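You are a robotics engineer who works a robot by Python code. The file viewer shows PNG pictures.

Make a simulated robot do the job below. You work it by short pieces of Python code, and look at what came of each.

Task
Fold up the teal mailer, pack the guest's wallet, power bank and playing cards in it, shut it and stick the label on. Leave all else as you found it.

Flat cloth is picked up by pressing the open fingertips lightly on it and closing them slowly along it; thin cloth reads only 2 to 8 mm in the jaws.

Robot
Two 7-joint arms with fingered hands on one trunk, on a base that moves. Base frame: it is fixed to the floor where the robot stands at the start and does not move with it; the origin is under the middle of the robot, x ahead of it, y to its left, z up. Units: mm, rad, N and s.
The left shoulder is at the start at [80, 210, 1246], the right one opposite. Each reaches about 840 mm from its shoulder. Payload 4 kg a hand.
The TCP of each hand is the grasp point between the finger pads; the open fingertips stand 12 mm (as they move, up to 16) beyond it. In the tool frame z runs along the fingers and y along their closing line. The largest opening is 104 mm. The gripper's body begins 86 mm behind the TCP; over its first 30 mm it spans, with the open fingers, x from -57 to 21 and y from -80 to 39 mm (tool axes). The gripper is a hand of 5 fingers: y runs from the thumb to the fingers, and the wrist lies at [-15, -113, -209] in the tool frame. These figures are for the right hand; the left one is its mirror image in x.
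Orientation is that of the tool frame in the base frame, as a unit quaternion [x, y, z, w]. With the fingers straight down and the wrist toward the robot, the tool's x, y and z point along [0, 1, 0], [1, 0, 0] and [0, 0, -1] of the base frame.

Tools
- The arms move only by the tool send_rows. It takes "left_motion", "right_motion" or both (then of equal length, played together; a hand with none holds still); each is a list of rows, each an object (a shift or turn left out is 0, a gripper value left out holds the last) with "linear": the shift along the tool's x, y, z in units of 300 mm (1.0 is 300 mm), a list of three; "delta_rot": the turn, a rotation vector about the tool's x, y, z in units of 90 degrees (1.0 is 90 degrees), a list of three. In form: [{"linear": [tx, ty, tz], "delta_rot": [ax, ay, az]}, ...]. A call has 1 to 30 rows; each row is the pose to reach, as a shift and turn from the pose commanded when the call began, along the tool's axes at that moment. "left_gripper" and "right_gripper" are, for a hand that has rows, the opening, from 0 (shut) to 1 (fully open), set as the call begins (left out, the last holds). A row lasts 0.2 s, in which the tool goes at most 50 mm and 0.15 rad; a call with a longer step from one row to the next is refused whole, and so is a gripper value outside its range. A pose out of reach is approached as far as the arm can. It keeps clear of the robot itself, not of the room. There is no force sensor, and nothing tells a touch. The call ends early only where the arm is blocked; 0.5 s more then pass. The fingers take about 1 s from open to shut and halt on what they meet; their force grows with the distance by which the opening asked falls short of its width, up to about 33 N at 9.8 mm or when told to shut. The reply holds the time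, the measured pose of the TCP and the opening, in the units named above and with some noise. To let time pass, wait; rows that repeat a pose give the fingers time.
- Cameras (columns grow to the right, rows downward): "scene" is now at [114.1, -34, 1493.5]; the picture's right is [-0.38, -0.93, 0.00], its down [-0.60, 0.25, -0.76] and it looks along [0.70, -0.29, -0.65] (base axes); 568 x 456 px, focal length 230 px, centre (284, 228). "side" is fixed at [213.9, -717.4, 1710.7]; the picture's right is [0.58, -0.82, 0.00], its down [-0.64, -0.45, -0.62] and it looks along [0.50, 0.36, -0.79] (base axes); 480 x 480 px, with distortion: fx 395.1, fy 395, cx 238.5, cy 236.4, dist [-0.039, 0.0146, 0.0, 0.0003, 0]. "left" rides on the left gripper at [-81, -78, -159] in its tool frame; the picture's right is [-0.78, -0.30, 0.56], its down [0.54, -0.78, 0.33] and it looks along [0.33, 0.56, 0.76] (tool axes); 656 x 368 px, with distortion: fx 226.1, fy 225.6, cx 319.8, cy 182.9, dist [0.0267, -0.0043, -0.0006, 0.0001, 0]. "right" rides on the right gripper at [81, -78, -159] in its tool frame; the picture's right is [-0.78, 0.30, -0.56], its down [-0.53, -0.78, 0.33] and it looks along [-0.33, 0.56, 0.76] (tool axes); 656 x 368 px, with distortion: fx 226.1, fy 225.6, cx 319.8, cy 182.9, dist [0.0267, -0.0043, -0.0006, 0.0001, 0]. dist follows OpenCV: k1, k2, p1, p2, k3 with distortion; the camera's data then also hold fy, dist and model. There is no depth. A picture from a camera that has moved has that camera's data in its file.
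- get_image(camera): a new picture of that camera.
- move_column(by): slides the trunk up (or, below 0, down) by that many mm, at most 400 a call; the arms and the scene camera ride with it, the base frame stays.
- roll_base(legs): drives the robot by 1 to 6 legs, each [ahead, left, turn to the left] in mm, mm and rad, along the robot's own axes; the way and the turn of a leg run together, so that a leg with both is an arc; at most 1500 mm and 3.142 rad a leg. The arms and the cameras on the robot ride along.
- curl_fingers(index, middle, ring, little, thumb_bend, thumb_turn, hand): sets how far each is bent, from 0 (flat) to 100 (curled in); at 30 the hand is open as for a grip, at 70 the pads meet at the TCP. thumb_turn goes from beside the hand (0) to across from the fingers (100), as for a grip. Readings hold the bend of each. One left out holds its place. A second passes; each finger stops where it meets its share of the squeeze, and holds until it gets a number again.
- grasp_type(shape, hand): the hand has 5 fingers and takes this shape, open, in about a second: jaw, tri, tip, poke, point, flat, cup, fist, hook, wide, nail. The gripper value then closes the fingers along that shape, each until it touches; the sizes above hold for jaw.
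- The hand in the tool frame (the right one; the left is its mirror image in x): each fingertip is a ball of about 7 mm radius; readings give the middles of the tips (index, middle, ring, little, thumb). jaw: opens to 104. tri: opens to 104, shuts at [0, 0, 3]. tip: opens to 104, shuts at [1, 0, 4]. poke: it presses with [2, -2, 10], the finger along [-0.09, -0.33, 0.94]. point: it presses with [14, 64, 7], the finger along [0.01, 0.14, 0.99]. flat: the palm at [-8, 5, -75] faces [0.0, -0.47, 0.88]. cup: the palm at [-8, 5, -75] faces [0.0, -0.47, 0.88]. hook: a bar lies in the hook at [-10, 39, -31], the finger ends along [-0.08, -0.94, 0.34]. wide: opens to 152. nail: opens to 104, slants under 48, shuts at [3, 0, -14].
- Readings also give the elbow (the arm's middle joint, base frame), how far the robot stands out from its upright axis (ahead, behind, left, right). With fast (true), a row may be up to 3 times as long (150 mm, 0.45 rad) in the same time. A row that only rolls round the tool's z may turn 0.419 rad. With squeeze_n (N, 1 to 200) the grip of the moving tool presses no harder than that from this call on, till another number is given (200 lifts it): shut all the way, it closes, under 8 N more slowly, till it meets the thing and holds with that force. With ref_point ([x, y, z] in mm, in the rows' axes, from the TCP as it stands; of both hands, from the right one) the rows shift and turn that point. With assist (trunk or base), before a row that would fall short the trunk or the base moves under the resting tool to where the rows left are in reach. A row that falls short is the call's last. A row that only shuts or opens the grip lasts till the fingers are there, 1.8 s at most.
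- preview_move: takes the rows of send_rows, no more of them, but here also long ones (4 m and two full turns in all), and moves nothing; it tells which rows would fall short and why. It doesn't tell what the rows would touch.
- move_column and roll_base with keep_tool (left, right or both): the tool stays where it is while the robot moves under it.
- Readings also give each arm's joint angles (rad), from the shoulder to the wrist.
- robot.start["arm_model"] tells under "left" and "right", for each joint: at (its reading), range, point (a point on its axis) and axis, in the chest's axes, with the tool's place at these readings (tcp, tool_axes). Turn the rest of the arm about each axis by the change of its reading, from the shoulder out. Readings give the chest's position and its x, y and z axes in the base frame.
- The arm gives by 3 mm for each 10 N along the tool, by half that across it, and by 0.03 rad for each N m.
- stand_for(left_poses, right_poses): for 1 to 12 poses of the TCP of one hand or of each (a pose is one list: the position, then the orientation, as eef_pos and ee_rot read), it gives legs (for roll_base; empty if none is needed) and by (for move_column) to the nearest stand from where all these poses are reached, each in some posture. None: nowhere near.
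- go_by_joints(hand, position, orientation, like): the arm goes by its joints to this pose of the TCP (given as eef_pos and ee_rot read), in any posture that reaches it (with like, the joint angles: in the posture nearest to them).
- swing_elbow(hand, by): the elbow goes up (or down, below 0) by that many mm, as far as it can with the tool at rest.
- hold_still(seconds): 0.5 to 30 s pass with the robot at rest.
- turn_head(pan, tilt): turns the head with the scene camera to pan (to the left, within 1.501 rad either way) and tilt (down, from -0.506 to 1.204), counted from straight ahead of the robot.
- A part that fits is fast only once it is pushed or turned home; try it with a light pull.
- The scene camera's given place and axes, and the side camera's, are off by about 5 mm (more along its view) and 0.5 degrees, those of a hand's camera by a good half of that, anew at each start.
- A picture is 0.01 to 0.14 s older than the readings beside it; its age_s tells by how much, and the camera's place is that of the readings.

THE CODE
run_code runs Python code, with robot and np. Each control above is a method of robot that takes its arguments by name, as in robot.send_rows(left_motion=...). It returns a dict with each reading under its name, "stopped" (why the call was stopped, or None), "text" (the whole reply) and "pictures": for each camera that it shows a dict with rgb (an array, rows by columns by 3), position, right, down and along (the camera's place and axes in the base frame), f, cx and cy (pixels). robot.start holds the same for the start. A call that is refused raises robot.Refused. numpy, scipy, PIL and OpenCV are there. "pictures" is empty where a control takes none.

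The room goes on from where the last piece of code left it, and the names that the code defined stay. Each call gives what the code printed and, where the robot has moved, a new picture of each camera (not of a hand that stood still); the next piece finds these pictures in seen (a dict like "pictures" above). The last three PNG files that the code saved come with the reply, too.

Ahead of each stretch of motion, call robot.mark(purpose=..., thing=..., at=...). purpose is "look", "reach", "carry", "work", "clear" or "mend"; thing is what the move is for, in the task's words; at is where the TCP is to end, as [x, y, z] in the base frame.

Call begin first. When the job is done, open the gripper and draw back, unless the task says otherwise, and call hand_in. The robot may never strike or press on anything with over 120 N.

Request:
begin()

```text
The code runs in /workdir/runs/start0.
t: 0.0
left_eef_pos: [507.1, -12.1, 1081.1]
left_ee_rot: [0.707, 0.707, 0.0, -0.001]
left_width: 103.4
left_shape: jaw
left_bend: [30.0, 30.0, 30.0, 30.0, 30.0, 97.0]
left_fingertips: [[-5.9, 57.9, 2.9], [10.4, 58.4, 4.5], [28.5, 60.1, -0.6], [43.5, 57.3, -19.3], [-0.6, -58.8, 1.6]]
left_joint angles: [-0.546, 0.867, -0.054, 1.655, -0.326, -1.946, 0.382]
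left_elbow: [267.0, 98.6, 1037.0]
right_eef_pos: [341.3, -259.0, 1006.5]
right_ee_rot: [0.707, 0.708, -0.001, -0.001]
right_width: 103.4
right_shape: jaw
right_bend: [30.0, 30.0, 30.0, 30.0, 30.0, 97.0]
right_fingertips: [[6.3, 58.3, 2.4], [-11.7, 58.6, 4.8], [-28.3, 59.3, -0.2], [-42.1, 56.9, -18.9], [-0.5, -59.2, 2.0]]
right_joint angles: [0.079, 0.162, 0.342, 2.466, 0.222, -2.012, -0.274]
right_elbow: [108.6, -206.4, 946.4]
trunk travel left (down, up): [-621.0, 219.0]
robot x, y, heading: [-2.5, -1.2, -0.001]
stands out: [584.0, 270.0, 298.0, 321.0]
chest position: [1.7, -1.2, 1245.3]
chest axes: [[1.0, 0.0, -0.0021], [0.0, 1.0, 0.0007], [0.0021, -0.0007, 1.0]]
head pan, tilt: [-0.387, 0.707]
at 0 s; pictures: scene, right, left, side
```

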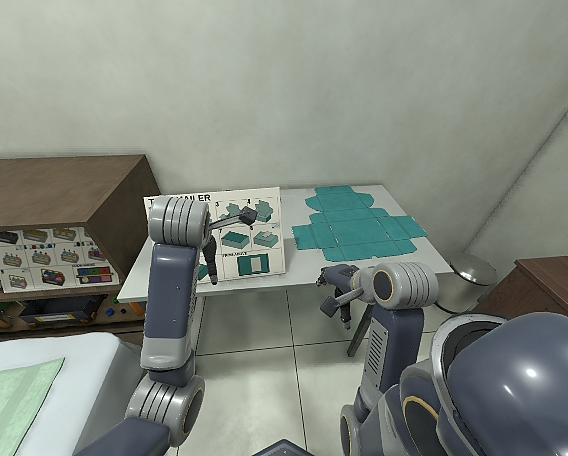

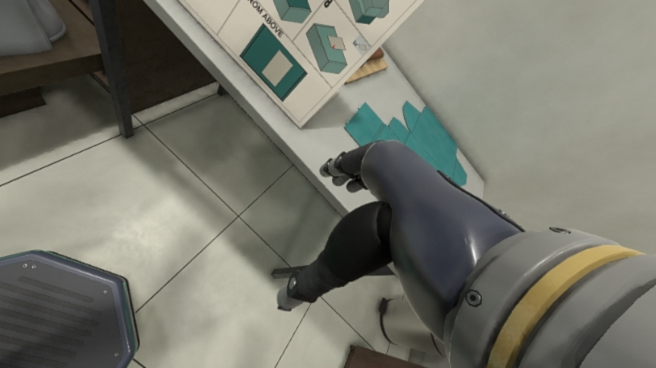

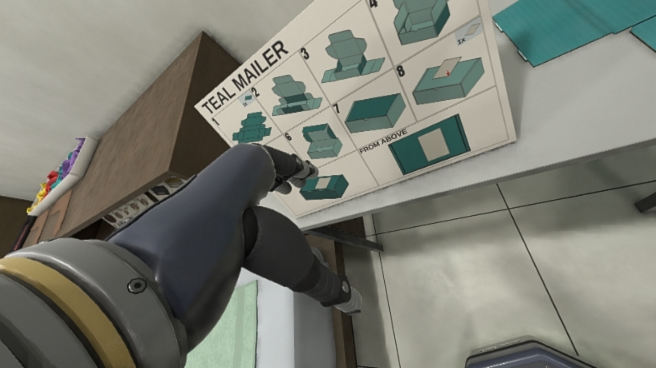

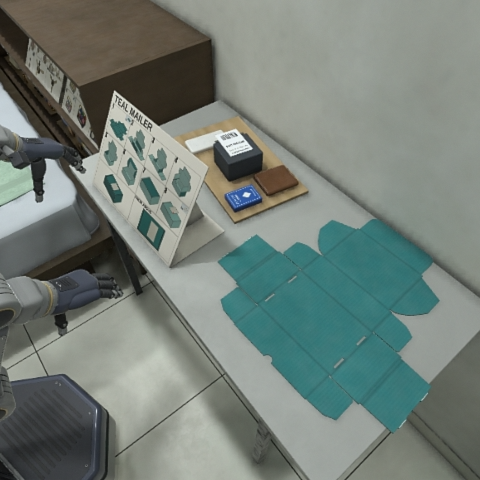

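```python
import numpy as np, cv2, json
from PIL import Image
S=robot.start
print(S.keys())
for k,v in S['pictures'].items():
    print(k,{kk:(vv if kk!='rgb' else vv.shape) for kk,vv in v.items()})
print(S['arm_model'])
def up(img,box,s,name):
    x0,y0,x1,y1=box
    im=Image.fromarray(img[y0:y1,x0:x1]).resize((int((x1-x0)*s),int((y1-y0)*s)),Image.BICUBIC)
    im.save(name)
up(S['pictures']['left']['rgb'],(180,0,540,240),4,'a.png')
up(S['pictures']['side']['rgb'],(200,200,480,460),4,'b.png')
up(S['pictures']['side']['rgb'],(80,80,330,280),5,'c.png')
```

```text
dict_keys(['stopped', 'text', 't', 'left_eef_pos', 'left_ee_rot', 'left_width', 'left_shape', 'left_bend', 'left_fingertips', 'left_joint angles', 'left_elbow', 'right_eef_pos', 'right_ee_rot', 'right_width', 'right_shape', 'right_bend', 'right_fingertips', 'right_joint angles', 'right_elbow', 'trunk travel left (down, up)', 'robot x, y, heading', 'stands out', 'chest position', 'chest axes', 'head pan, tilt', 'pictures', 'arm_model'])
scene {'position': array([ 114.1,  -34. , 1493.5]), 'right': array([-3.771e-01, -9.262e-01,  1.000e-04]), 'down': array([-0.6028,  0.2454, -0.7593]), 'along': array([ 0.7032, -0.2864, -0.6508]), 'f': 230.3, 'cx': 284.0, 'cy': 228.0, 'age_s': 0.03, 'rgb': (456, 568, 3)}
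right {'position': array([ 263.1, -177.3, 1165. ]), 'right': array([ 0.2956, -0.7764,  0.5567]), 'down': array([-0.7778, -0.5339, -0.3317]), 'along': array([ 0.5547, -0.335 , -0.7617]), 'f': 226.1, 'cx': 319.8, 'cy': 182.9, 'fy': 225.6, 'dist': array([ 0.0267, -0.0043, -0.0006,  0.0001,  0.    ]), 'model': 'radial', 'age_s': 0.022, 'rgb': (368, 656, 3)}
left {'position': array([ 428.6,  -92.7, 1241. ]), 'right': array([-0.2963, -0.776 , -0.5567]), 'down': array([-0.7777,  0.5344, -0.3309]), 'along': array([ 0.5543,  0.3349, -0.7619]), 'f': 226.1, 'cx': 319.8, 'cy': 182.9, 'fy': 225.6, 'dist': array([ 0.0267, -0.0043, -0.0006,  0.0001,  0.    ]), 'model': 'radial', 'age_s': 0.031, 'rgb': (368, 656, 3)}
side {'position': array([ 213.9, -717.4, 1710.7]), 'right': array([ 0.5767, -0.8169,  0.    ]), 'down': array([-0.6432, -0.4541, -0.6165]), 'along': array([ 0.5036,  0.3556, -0.7874]), 'f': 395.1, 'cx': 238.5, 'cy': 236.4, 'fy': 395.0, 'dist': array([-0.039 ,  0.0146,  0.    ,  0.0003,  0.    ]), 'model': 'radial', 'age_s': 0.076, 'rgb': (480, 480, 3)}
{'left': {'at': [-0.54611, 0.86673, -0.05341, 1.65422, -0.32585, -1.94552, 0.38205], 'range': [[-1.8675, 1.8675], [-1.15192, 2.16421], [-2.56563, 2.56563], [0.03491, 2.56563], [-2.86234, 2.86234], [-2.00713, 2.00713], [-3.00197, 3.00197]], 'point': [[77.3, 211.0, 70.1], [77.4, 210.9, 0.1], [136.2, 175.2, -58.0], [262.8, 99.6, -208.8], [293.7, 74.9, -119.1], [388.9, 4.2, 46.9], [431.2, 4.2, -8.9]], 'axis': [[-0.0021, 0.0007, 1.0], [-0.5194, -0.8545, -0.0004], [-0.6527, 0.3964, 0.6456], [-0.5481, -0.8354, -0.0412], [-0.4668, 0.3464, -0.8137], [-0.297, -0.9281, -0.2247], [-0.6043, 0.0005, 0.7967]], 'slides': [False, False, False, False, False, False, False], 'tcp': [503.1, -10.9, -162.0], 'tool_axes': [[0.0, 1.0, -0.0007], [1.0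, 0.0, 0.0032], [0.0032, -0.0007, -1.0]]}, 'right': {'at': [0.07819, 0.16214, 0.34174, 2.46615, 0.22218, -2.01149, -0.27402], 'range': [[-1.8675, 1.8675], [-1.15192, 2.16421], [-2.56563, 2.56563], [0.03491, 2.56563], [-2.86234, 2.86234], [-2.00713, 2.00713], [-3.00197, 3.00197]], 'point': [[77.3, -209.0, 70.4], [77.4, -209.1, 0.4], [92.1, -210.3, -88.4], [108.3, -204.9, -298.6], [134.0, -221.8, -205.5], [223.0, -271.6, -28.8], [265.3, -271.6, -84.6]], 'axis': [[0.0021, -0.0007, -1.0], [-0.0781, -0.9969, 0.0006], [0.163, -0.0133, -0.9865], [-0.4031, -0.9136, -0.0542], [0.4359, -0.2438, 0.8664], [-0.2159, -0.9628, -0.1623], [0.6043, -0.0012, -0.7968]], 'slides': [False, False, False, False, False, False, False], 'tcp': [337.1, -256.9, -237.7], 'tool_axes': [[0.0003, 1.0, -0.0012], [1.0, -0.0003, 0.0031], [0.0031, -0.0012, -1.0]]}}
at 0 s; pictures: a.png, b.png, c.png
```

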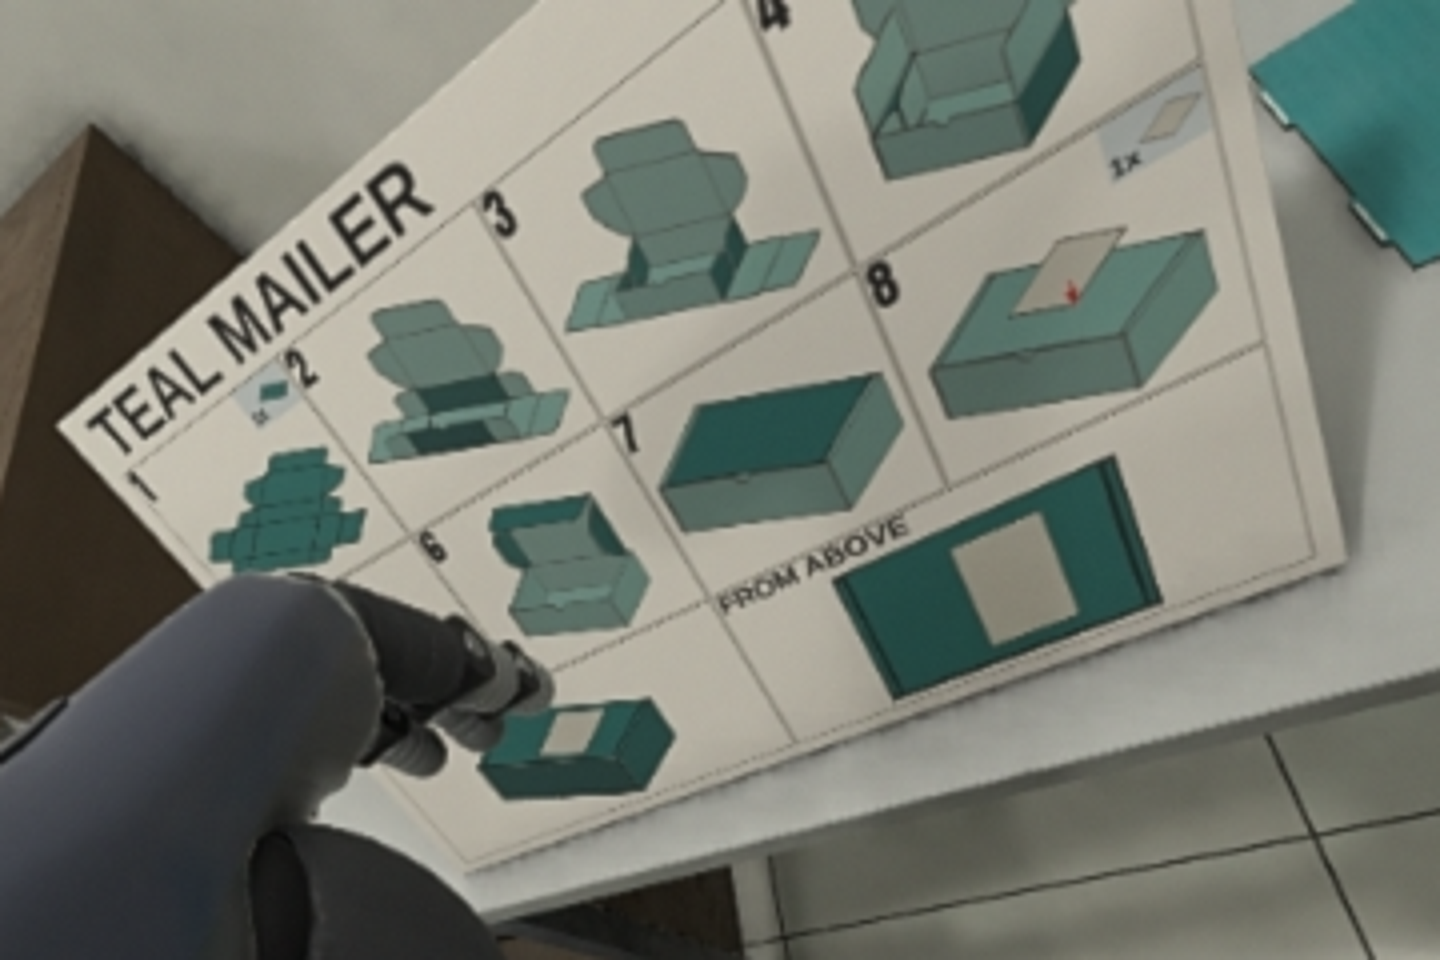

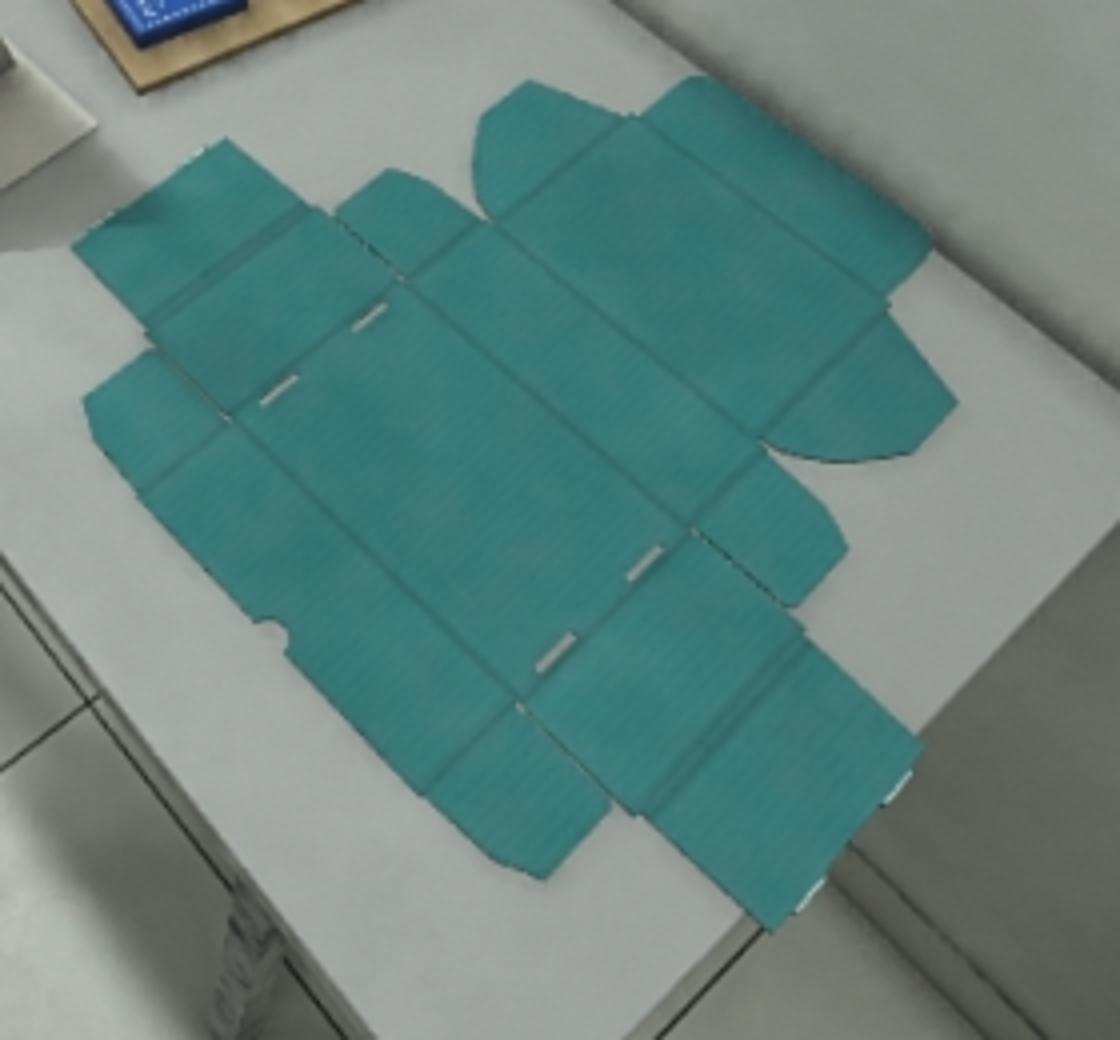

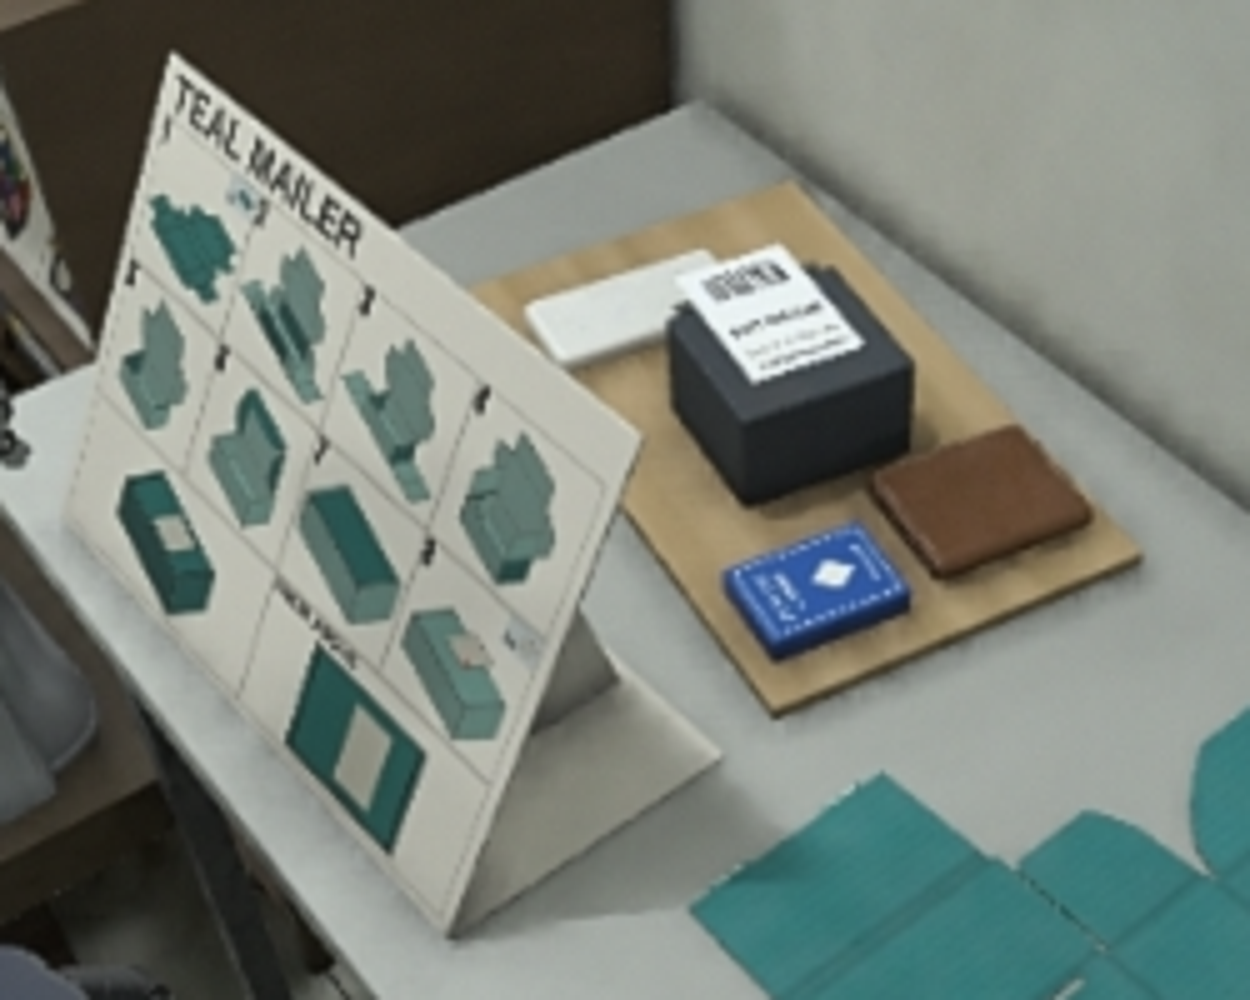

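```python
from scipy.spatial.transform import Rotation as Rot
def ray(c,u,v):
    K=np.array([[c['f'],0,c['cx']],[0,c.get('fy',c['f']),c['cy']],[0,0,1.]])
    d=np.array(c.get('dist',np.zeros(5)),float)
    p=cv2.undistortPoints(np.array([[[u,v]]],float),K,d)[0,0]
    r=p[0]*np.array(c['right'])+p[1]*np.array(c['down'])+np.array(c['along'])
    return np.array(c['position'],float), r/np.linalg.norm(r)
def proj(c,P):
    P=np.atleast_2d(np.array(P,float))-c['position']
    R=np.array([c['right'],c['down'],c['along']])
    K=np.array([[c['f'],0,c['cx']],[0,c.get('fy',c['f']),c['cy']],[0,0,1.]])
    d=np.array(c.get('dist',np.zeros(5)),float)
    return cv2.projectPoints((P@R.T).reshape(-1,1,3),np.zeros(3),np.zeros(3),K,d)[0].reshape(-1,2)
def onz(c,u,v,z):
    o,r=ray(c,u,v); return o+r*(z-o[2])/r[2]
def tri(*obs):
    A=np.zeros((3,3));b=np.zeros(3);rs=[]
    for c,u,v in obs:
        o,r=ray(c,u,v);M=np.eye(3)-np.outer(r,r);A+=M;b+=M@o;rs.append((o,M))
    p=np.linalg.solve(A,b)
    return p,[round(float(np.linalg.norm(M@(p-o))),1) for o,M in rs]
def grab(cam,n=1):
    ims=[]
    for i in range(n):
        r=robot.get_image(camera=cam); c=r['pictures'][cam]; ims.append(c['rgb'].astype(float))
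    c=dict(c); c['rgb']=np.clip(np.mean(ims,0)+.5,0,255).astype(np.uint8); return c
def crop(c,box,s,name,pts=None,grid=None,gain=1.0):
    img=c['rgb'] if isinstance(c,dict) else c
    x0,y0,x1,y1=box
    im=cv2.resize(img[y0:y1,x0:x1],None,fx=s,fy=s,interpolation=cv2.INTER_CUBIC)
    if gain!=1.0: im=np.clip(im.astype(float)*gain,0,255).astype(np.uint8)
    im=np.ascontiguousarray(im)
    if grid:
        for x in range((x0//grid+1)*grid,x1,grid):
            X=int((x-x0+.5)*s); cv2.line(im,(X,0),(X,8),(255,255,0),1); cv2.putText(im,str(x),(X-12,22),0,.4,(255,255,0),1)
        for y in range((y0//grid+1)*grid,y1,grid):
            Y=int((y-y0+.5)*s); cv2.line(im,(0,Y),(8,Y),(255,255,0),1); cv2.putText(im,str(y),(10,Y+4),0,.4,(255,255,0),1)
    if pts is not None:
        for p in proj(c,pts):
            cv2.circle(im,(int((p[0]-x0+.5)*s),int((p[1]-y0+.5)*s)),3,(255,0,0),-1)
    Image.fromarray(im).save(name)
np.set_printoptions(precision=1,suppress=True,linewidth=160)
P0={k:grab(k,5) for k in ['scene','side','left','right']}
print(robot.get_image(camera='side')['text'])
crop(P0['scene'],(280,170,460,290),8,'a.png',grid=20)
crop(P0['scene'],(130,170,300,300),8,'b.png',grid=20)
crop(P0['right'],(180,0,500,220),4,'c.png',grid=20)
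```

```text
taken
at 0 s; pictures: a.png, b.png, c.png
```

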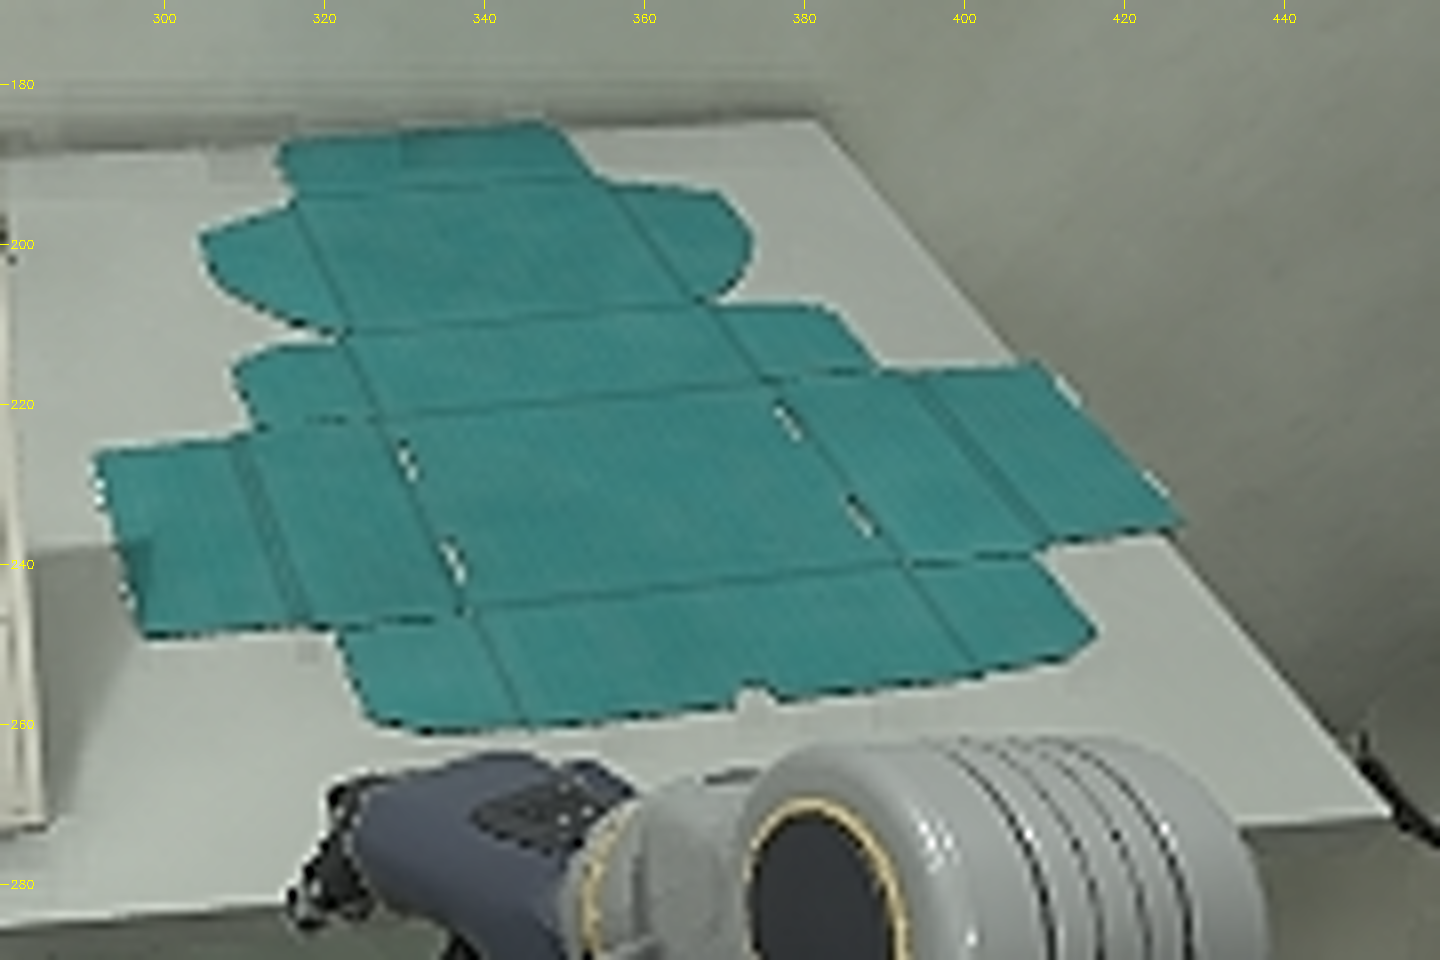

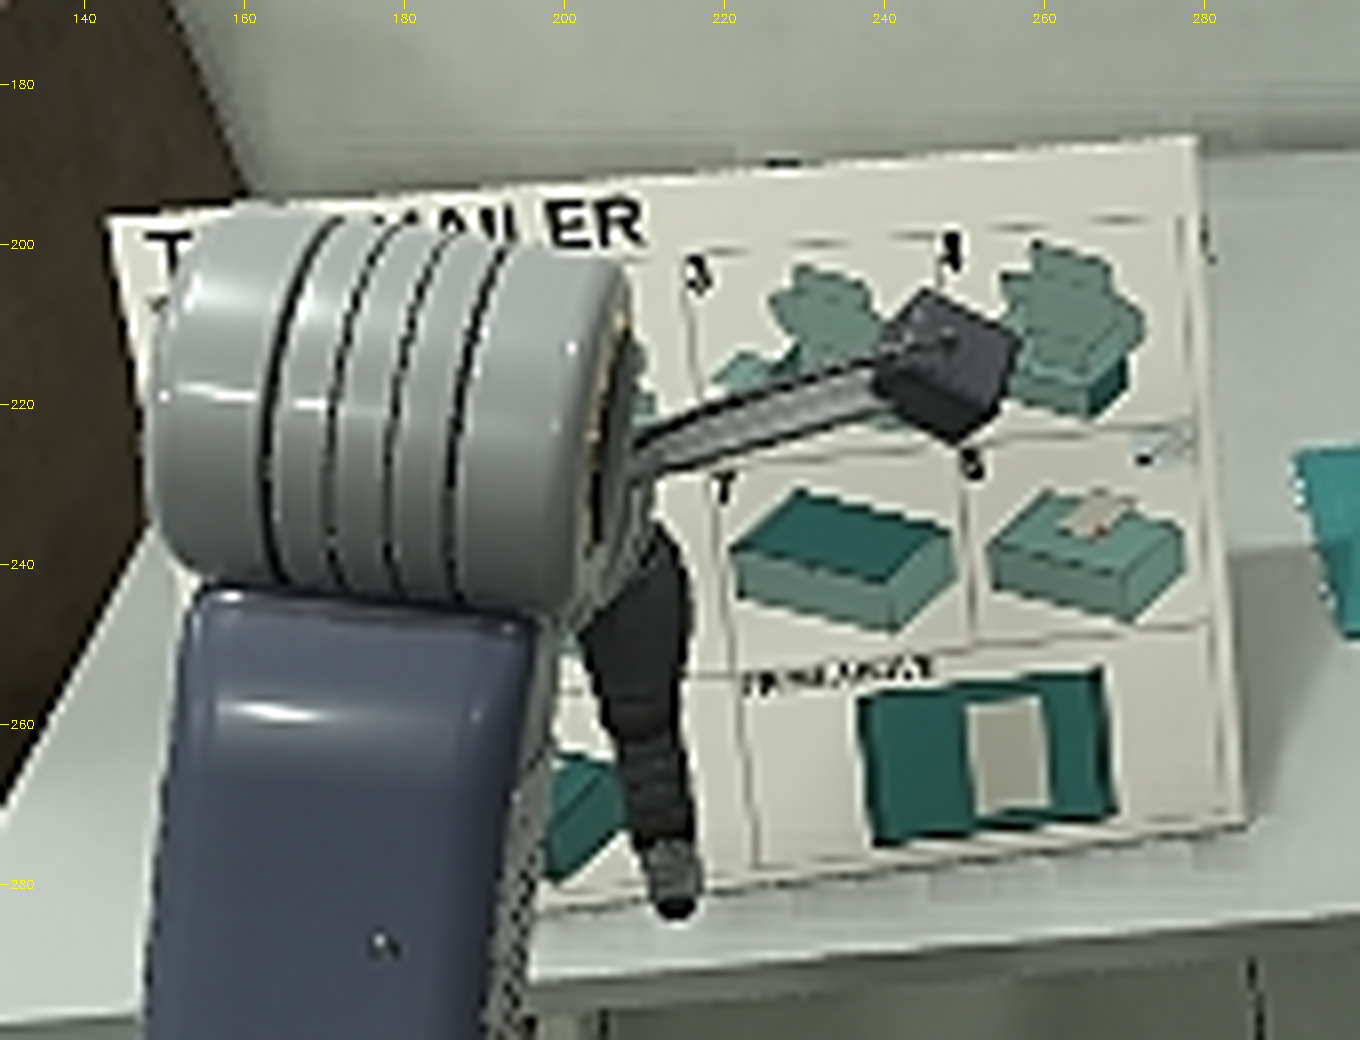

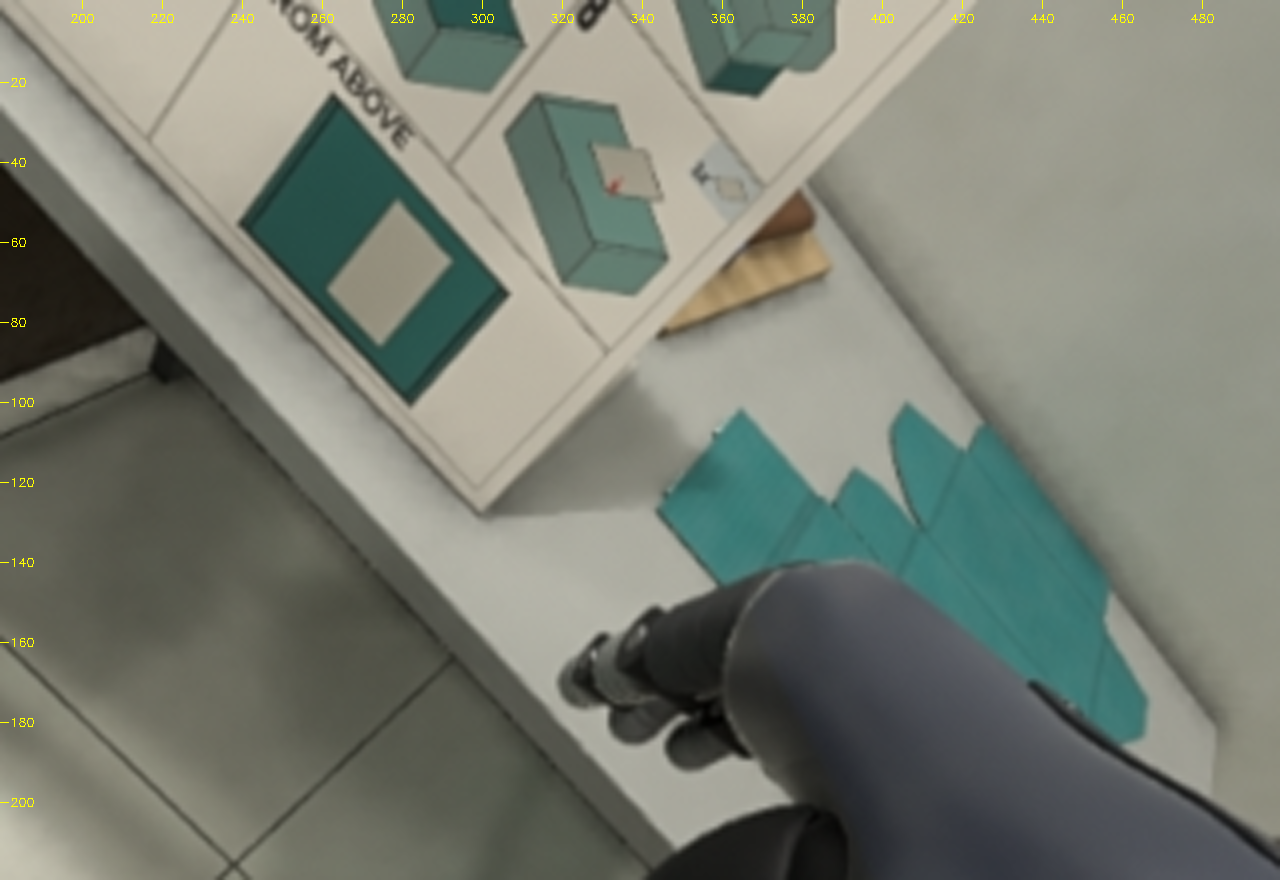

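```python
sc,sd=P0['scene'],P0['side']
def fs(X,Y): return (200+X/4-.5,200+Y/4-.5)   # from side crop b
def fc(X,Y): return (280+X/8-.5,170+Y/8-.5)
pairs={
'base_FL':((232,420),(468,608)),
'base_FR':((520,705),(908,565)),
'base_BL':((402,280),(384,420)),
'base_BR':((692,530),(765,380)),
'Lwing_F':((72,246),(143,640)),
'Lwing_B':((226,138),(92,455)),
'Rwing_F':((772,932),(1187,522)),
'Rwing_B':((925,746),(1037,361)),
'lidL_tip':((529,80),(198,236)),
'lid_BL':((490,222),(343,335)),
'lid_BR':((762,440),(700,303)),
'notch':((278,626),(755,686)),
'earFR':((545,880),(1098,633)),
}
for k,(a,b) in pairs.items():
    print(k,tri((sd,*fs(*a)),(sc,*fc(*b))))
crop(sd,(200,200,480,460),4,'b.png',grid=20)
```

```text
base_FL (array([ 631.7, -482.2,  838.3]), [7.1, 7.1])
base_FR (array([ 576.2, -711.3,  835.6]), [6.5, 6.5])
base_BL (array([ 778.9, -518. ,  839.8]), [4.5, 4.5])
base_BR (array([ 731.2, -746.9,  832.8]), [7.4, 7.4])
Lwing_F (array([ 676.6, -322.8,  837.3]), [4.6, 4.6])
Lwing_B (array([ 813.8, -355.4,  837.7]), [5.4, 5.4])
Rwing_F (array([ 546.2, -871.9,  835.4]), [7.0, 7.0])
Rwing_B (array([ 684.6, -905.2,  834.6]), [7.1, 7.1])
lidL_tip (array([ 988.7, -505.5,  835.8]), [5.8, 5.8])
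lid_BL (array([ 862. , -541. ,  833.1]), [7.0, 7.0])
lid_BR (array([ 809.3, -758.8,  834.4]), [5.6, 5.6])
notch (array([ 534.1, -578.1,  842.1]), [5.6, 5.6])
earFR (array([ 502.1, -764.6,  835.3]), [6.8, 6.8])
at 0 s; pictures: b.png
```

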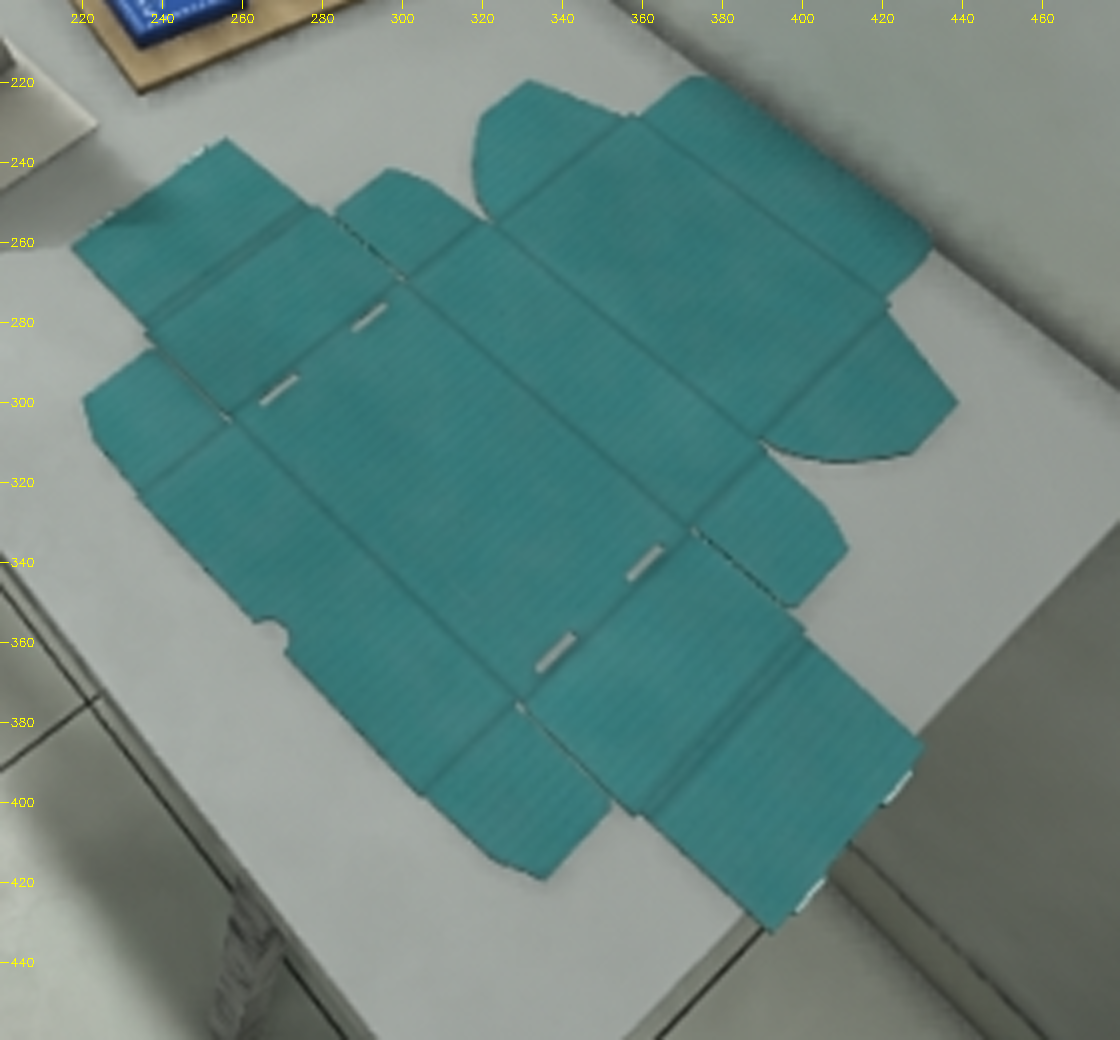

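```python
def topview(c,z,org,ang,rx,ry,s,name,grid=50):
    # local u (ahead), v (left); image: up = +u, left = +v
    ca,sa=np.cos(ang),np.sin(ang)
    us=np.arange(rx[1],rx[0],-1/s); vs=np.arange(ry[1],ry[0],-1/s)
    U,V=np.meshgrid(us,vs,indexing='ij')
    Pw=np.stack([org[0]+ca*U-sa*V,org[1]+sa*U+ca*V,np.full_like(U,z)],-1).reshape(-1,3)
    Pc=(Pw-c['position'])@np.array([c['right'],c['down'],c['along']]).T
    x=Pc[:,0]/Pc[:,2];y=Pc[:,1]/Pc[:,2]
    d=c.get('dist',np.zeros(5));r2=x*x+y*y
    k=1+d[0]*r2+d[1]*r2*r2
    xd=x*k+2*d[2]*x*y+d[3]*(r2+2*x*x);yd=y*k+d[2]*(r2+2*y*y)+2*d[3]*x*y
    mx=(xd*c['f']+c['cx']);my=(yd*c.get('fy',c['f'])+c['cy'])
    bad=(Pc[:,2]<=0)|(r2>4);mx[bad]=-10
    im=cv2.remap(c['rgb'],mx.reshape(U.shape).astype(np.float32),my.reshape(U.shape).astype(np.float32),cv2.INTER_CUBIC)
    im=np.ascontiguousarray(im); raw=im.copy()
    if grid:
        for u in range(int(np.ceil(rx[0]/grid))*grid,int(rx[1]),grid):
            Y=int((rx[1]-u)*s); cv2.putText(im,str(u),(2,Y-2),0,.45,(255,255,0),1)
            for v in range(int(np.ceil(ry[0]/grid))*grid,int(ry[1]),grid):
                X=int((ry[1]-v)*s); cv2.drawMarker(im,(X,Y),(255,255,0),cv2.MARKER_CROSS,7,1)
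        for v in range(int(np.ceil(ry[0]/grid))*grid,int(ry[1]),grid):
            X=int((ry[1]-v)*s); cv2.putText(im,str(v),(X-12,14),0,.45,(255,255,0),1)
    if name: Image.fromarray(im).save(name)
    return raw
topview(sd,836,(0,0),0,(350,1200),(-1000,400),1,'a.png',100)
Q={k:onz(sd,*fs(*a),836) for k,(a,b) in pairs.items()}
for k in Q: print(k,Q[k])
cen=(Q['base_FL']+Q['base_FR']+Q['base_BL']+Q['base_BR'])/4
d=Q['Lwing_F']+Q['Lwing_B']-Q['Rwing_F']-Q['Rwing_B']; ang=np.arctan2(-d[0],d[1]); print(cen,np.degrees(ang))
topview(sd,836,cen,ang,(-250,420),(-330,330),2,'b.png',50)
```

```text
base_FL [ 625.2 -484.6  836. ]
base_FR [ 569.3 -713.   836. ]
base_BL [ 776.3 -519.1  836. ]
base_BR [ 721.2 -748.9  836. ]
Lwing_F [ 672.4 -324.7  836. ]
Lwing_B [ 808.9 -357.8  836. ]
Rwing_F [ 538.8 -873.2  836. ]
Rwing_B [ 676.1 -906.3  836. ]
lidL_tip [ 981.2 -508.3  836. ]
lid_BL [ 851.7 -544.6  836. ]
lid_BR [ 801.7 -760.3  836. ]
notch [ 530.5 -578.9  836. ]
earFR [ 495.  -766.1  836. ]
[ 673.  -616.4  836. ] -13.648698381249895
at 0 s; pictures: a.png, b.png
```

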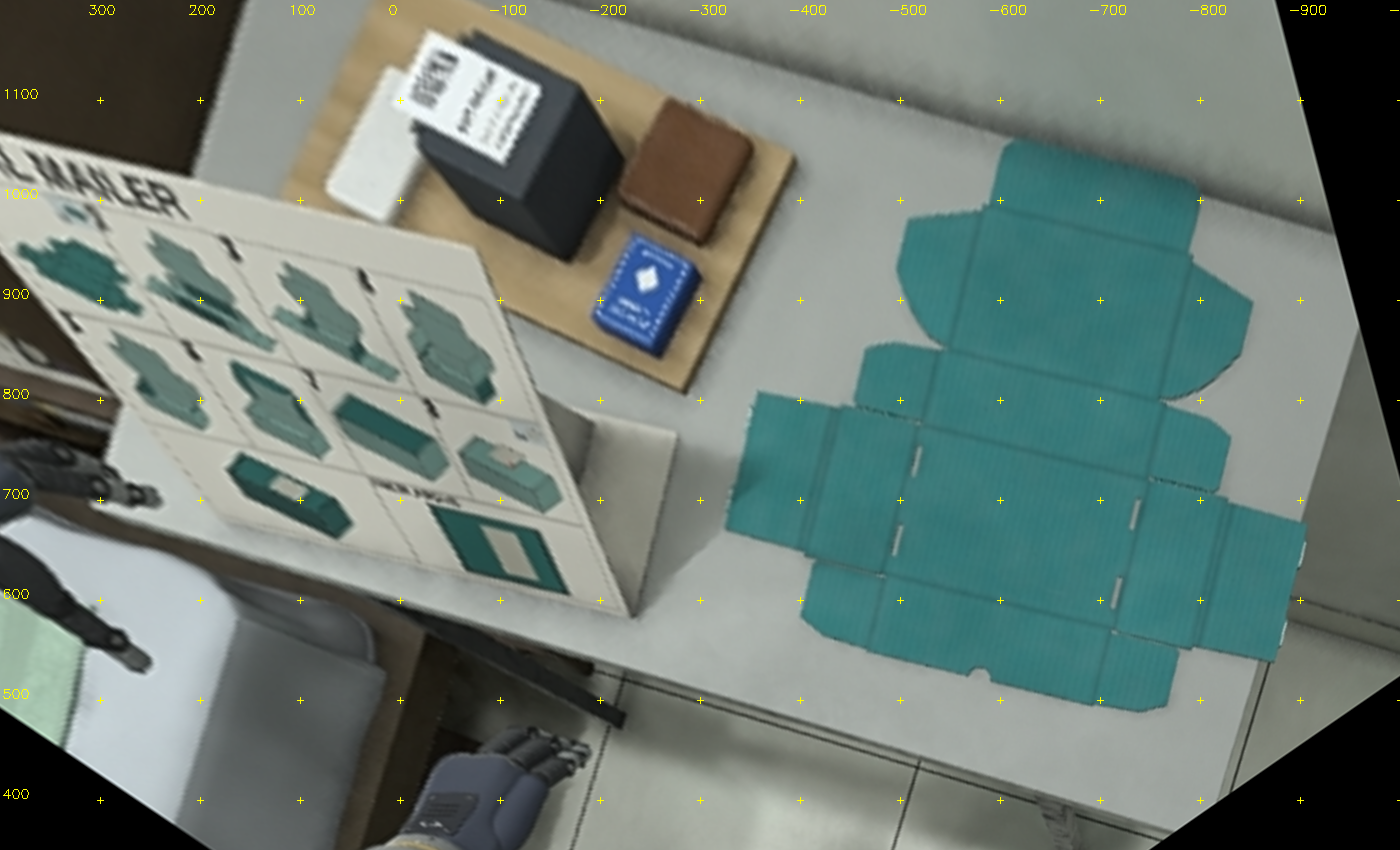

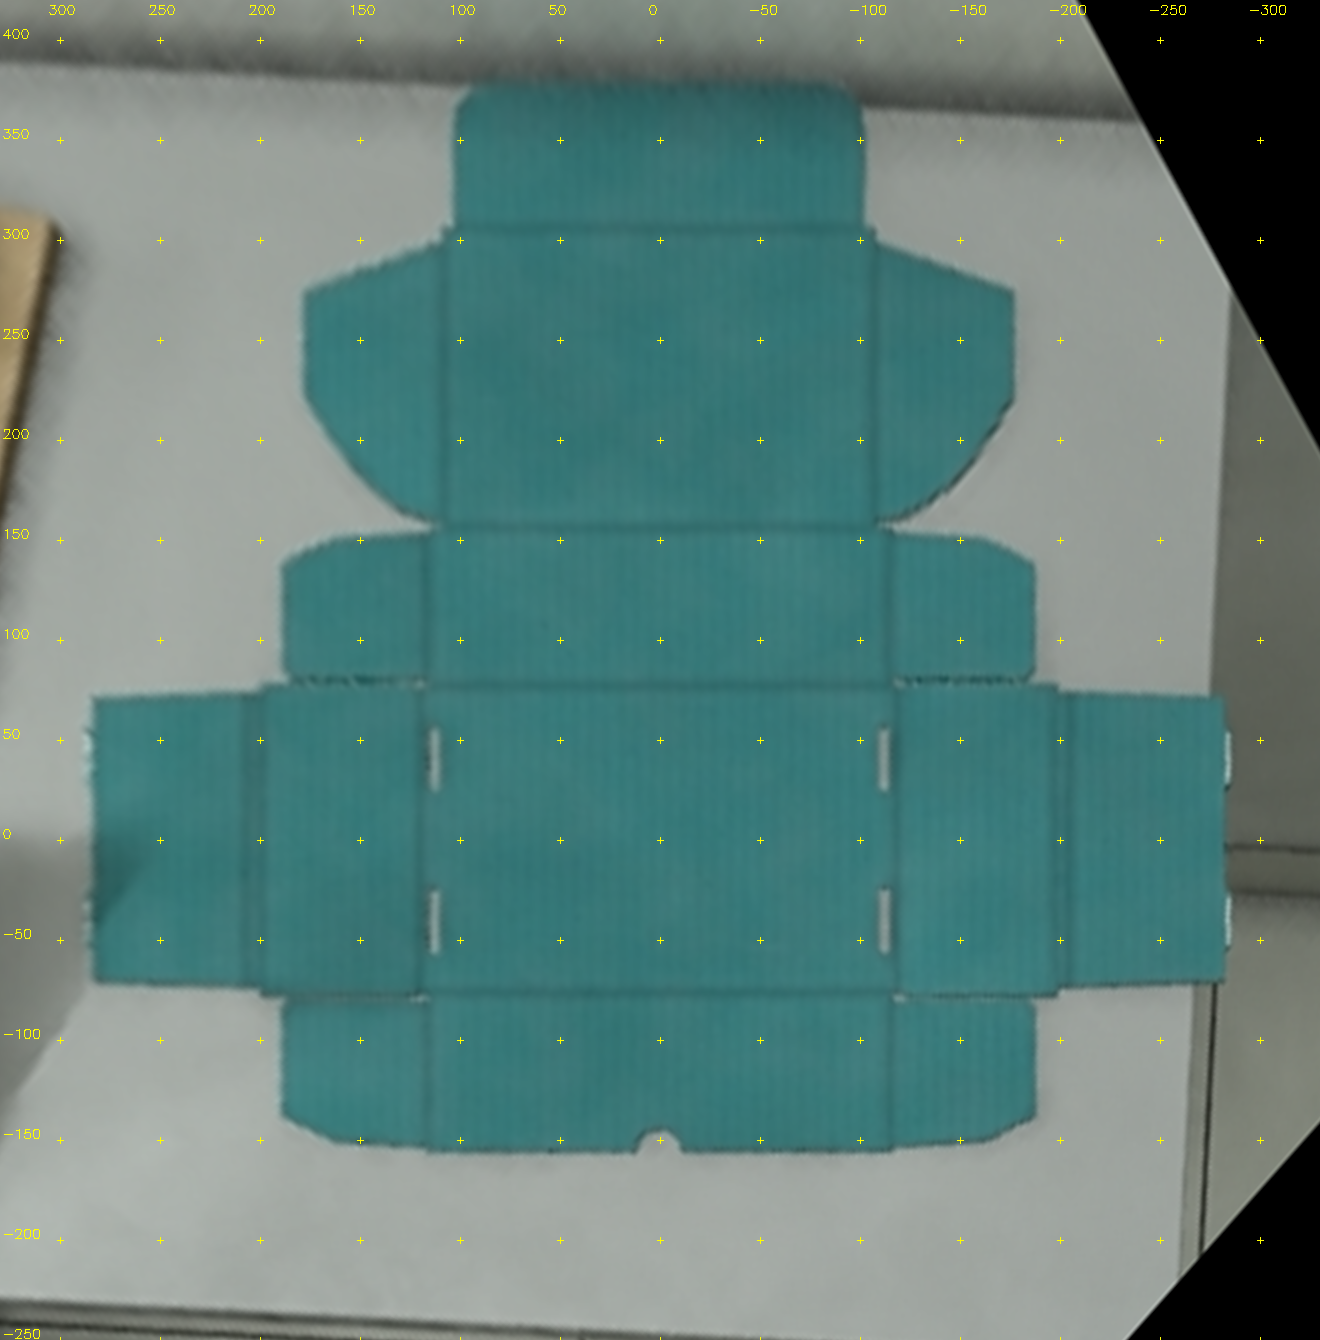

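```python
cen0=cen.copy(); ang0=ang
def toB(P,c=None,a=None):
    c=cen0 if c is None else c; a=ang0 if a is None else a
    P=np.array(P,float)-c; ca,sa=np.cos(a),np.sin(a)
    return np.stack([ca*P[...,0]+sa*P[...,1],-sa*P[...,0]+ca*P[...,1],P[...,2]],-1)
topview(sc,0,cen0,ang0,(-1300,500),(-1400,1200),.5,'a.png',200)
topview(sd,0,cen0,ang0,(-1300,500),(-1400,1200),.5,'b.png',200)
crop(sc,(0,130,568,456),2.5,'c.png',grid=40)
def fs2(X,Y): return (80+X/5-.5,80+Y/5-.5)
def fc2(X,Y): return (130+X/8-.5,170+Y/8-.5)
for k,(a,b) in {'cardTR':((642,435),(1197,138)),'cardTL':((172,52),(105,216)),'cardBR':((450,937),(1246,826))}.items():
    p,e=tri((sd,*fs2(*a)),(sc,*fc2(*b))); print(k,p,toB(p),e)
print('robot',toB([0,0,0]))
```

```text
cardTR [ 729.1 -268.7 1104.3] [-27.5 351.2 268.3] [2.4, 2.4]
cardTL [ 825.9  139.2 1107.2] [-29.8 770.3 271.2] [3.3, 3.3]
cardBR [ 585.2 -233.3  842.7] [-175.7  351.6    6.7] [4.3, 4.3]
robot [-799.5  440.2 -836. ]
at 0 s; pictures: a.png, b.png, c.png
```

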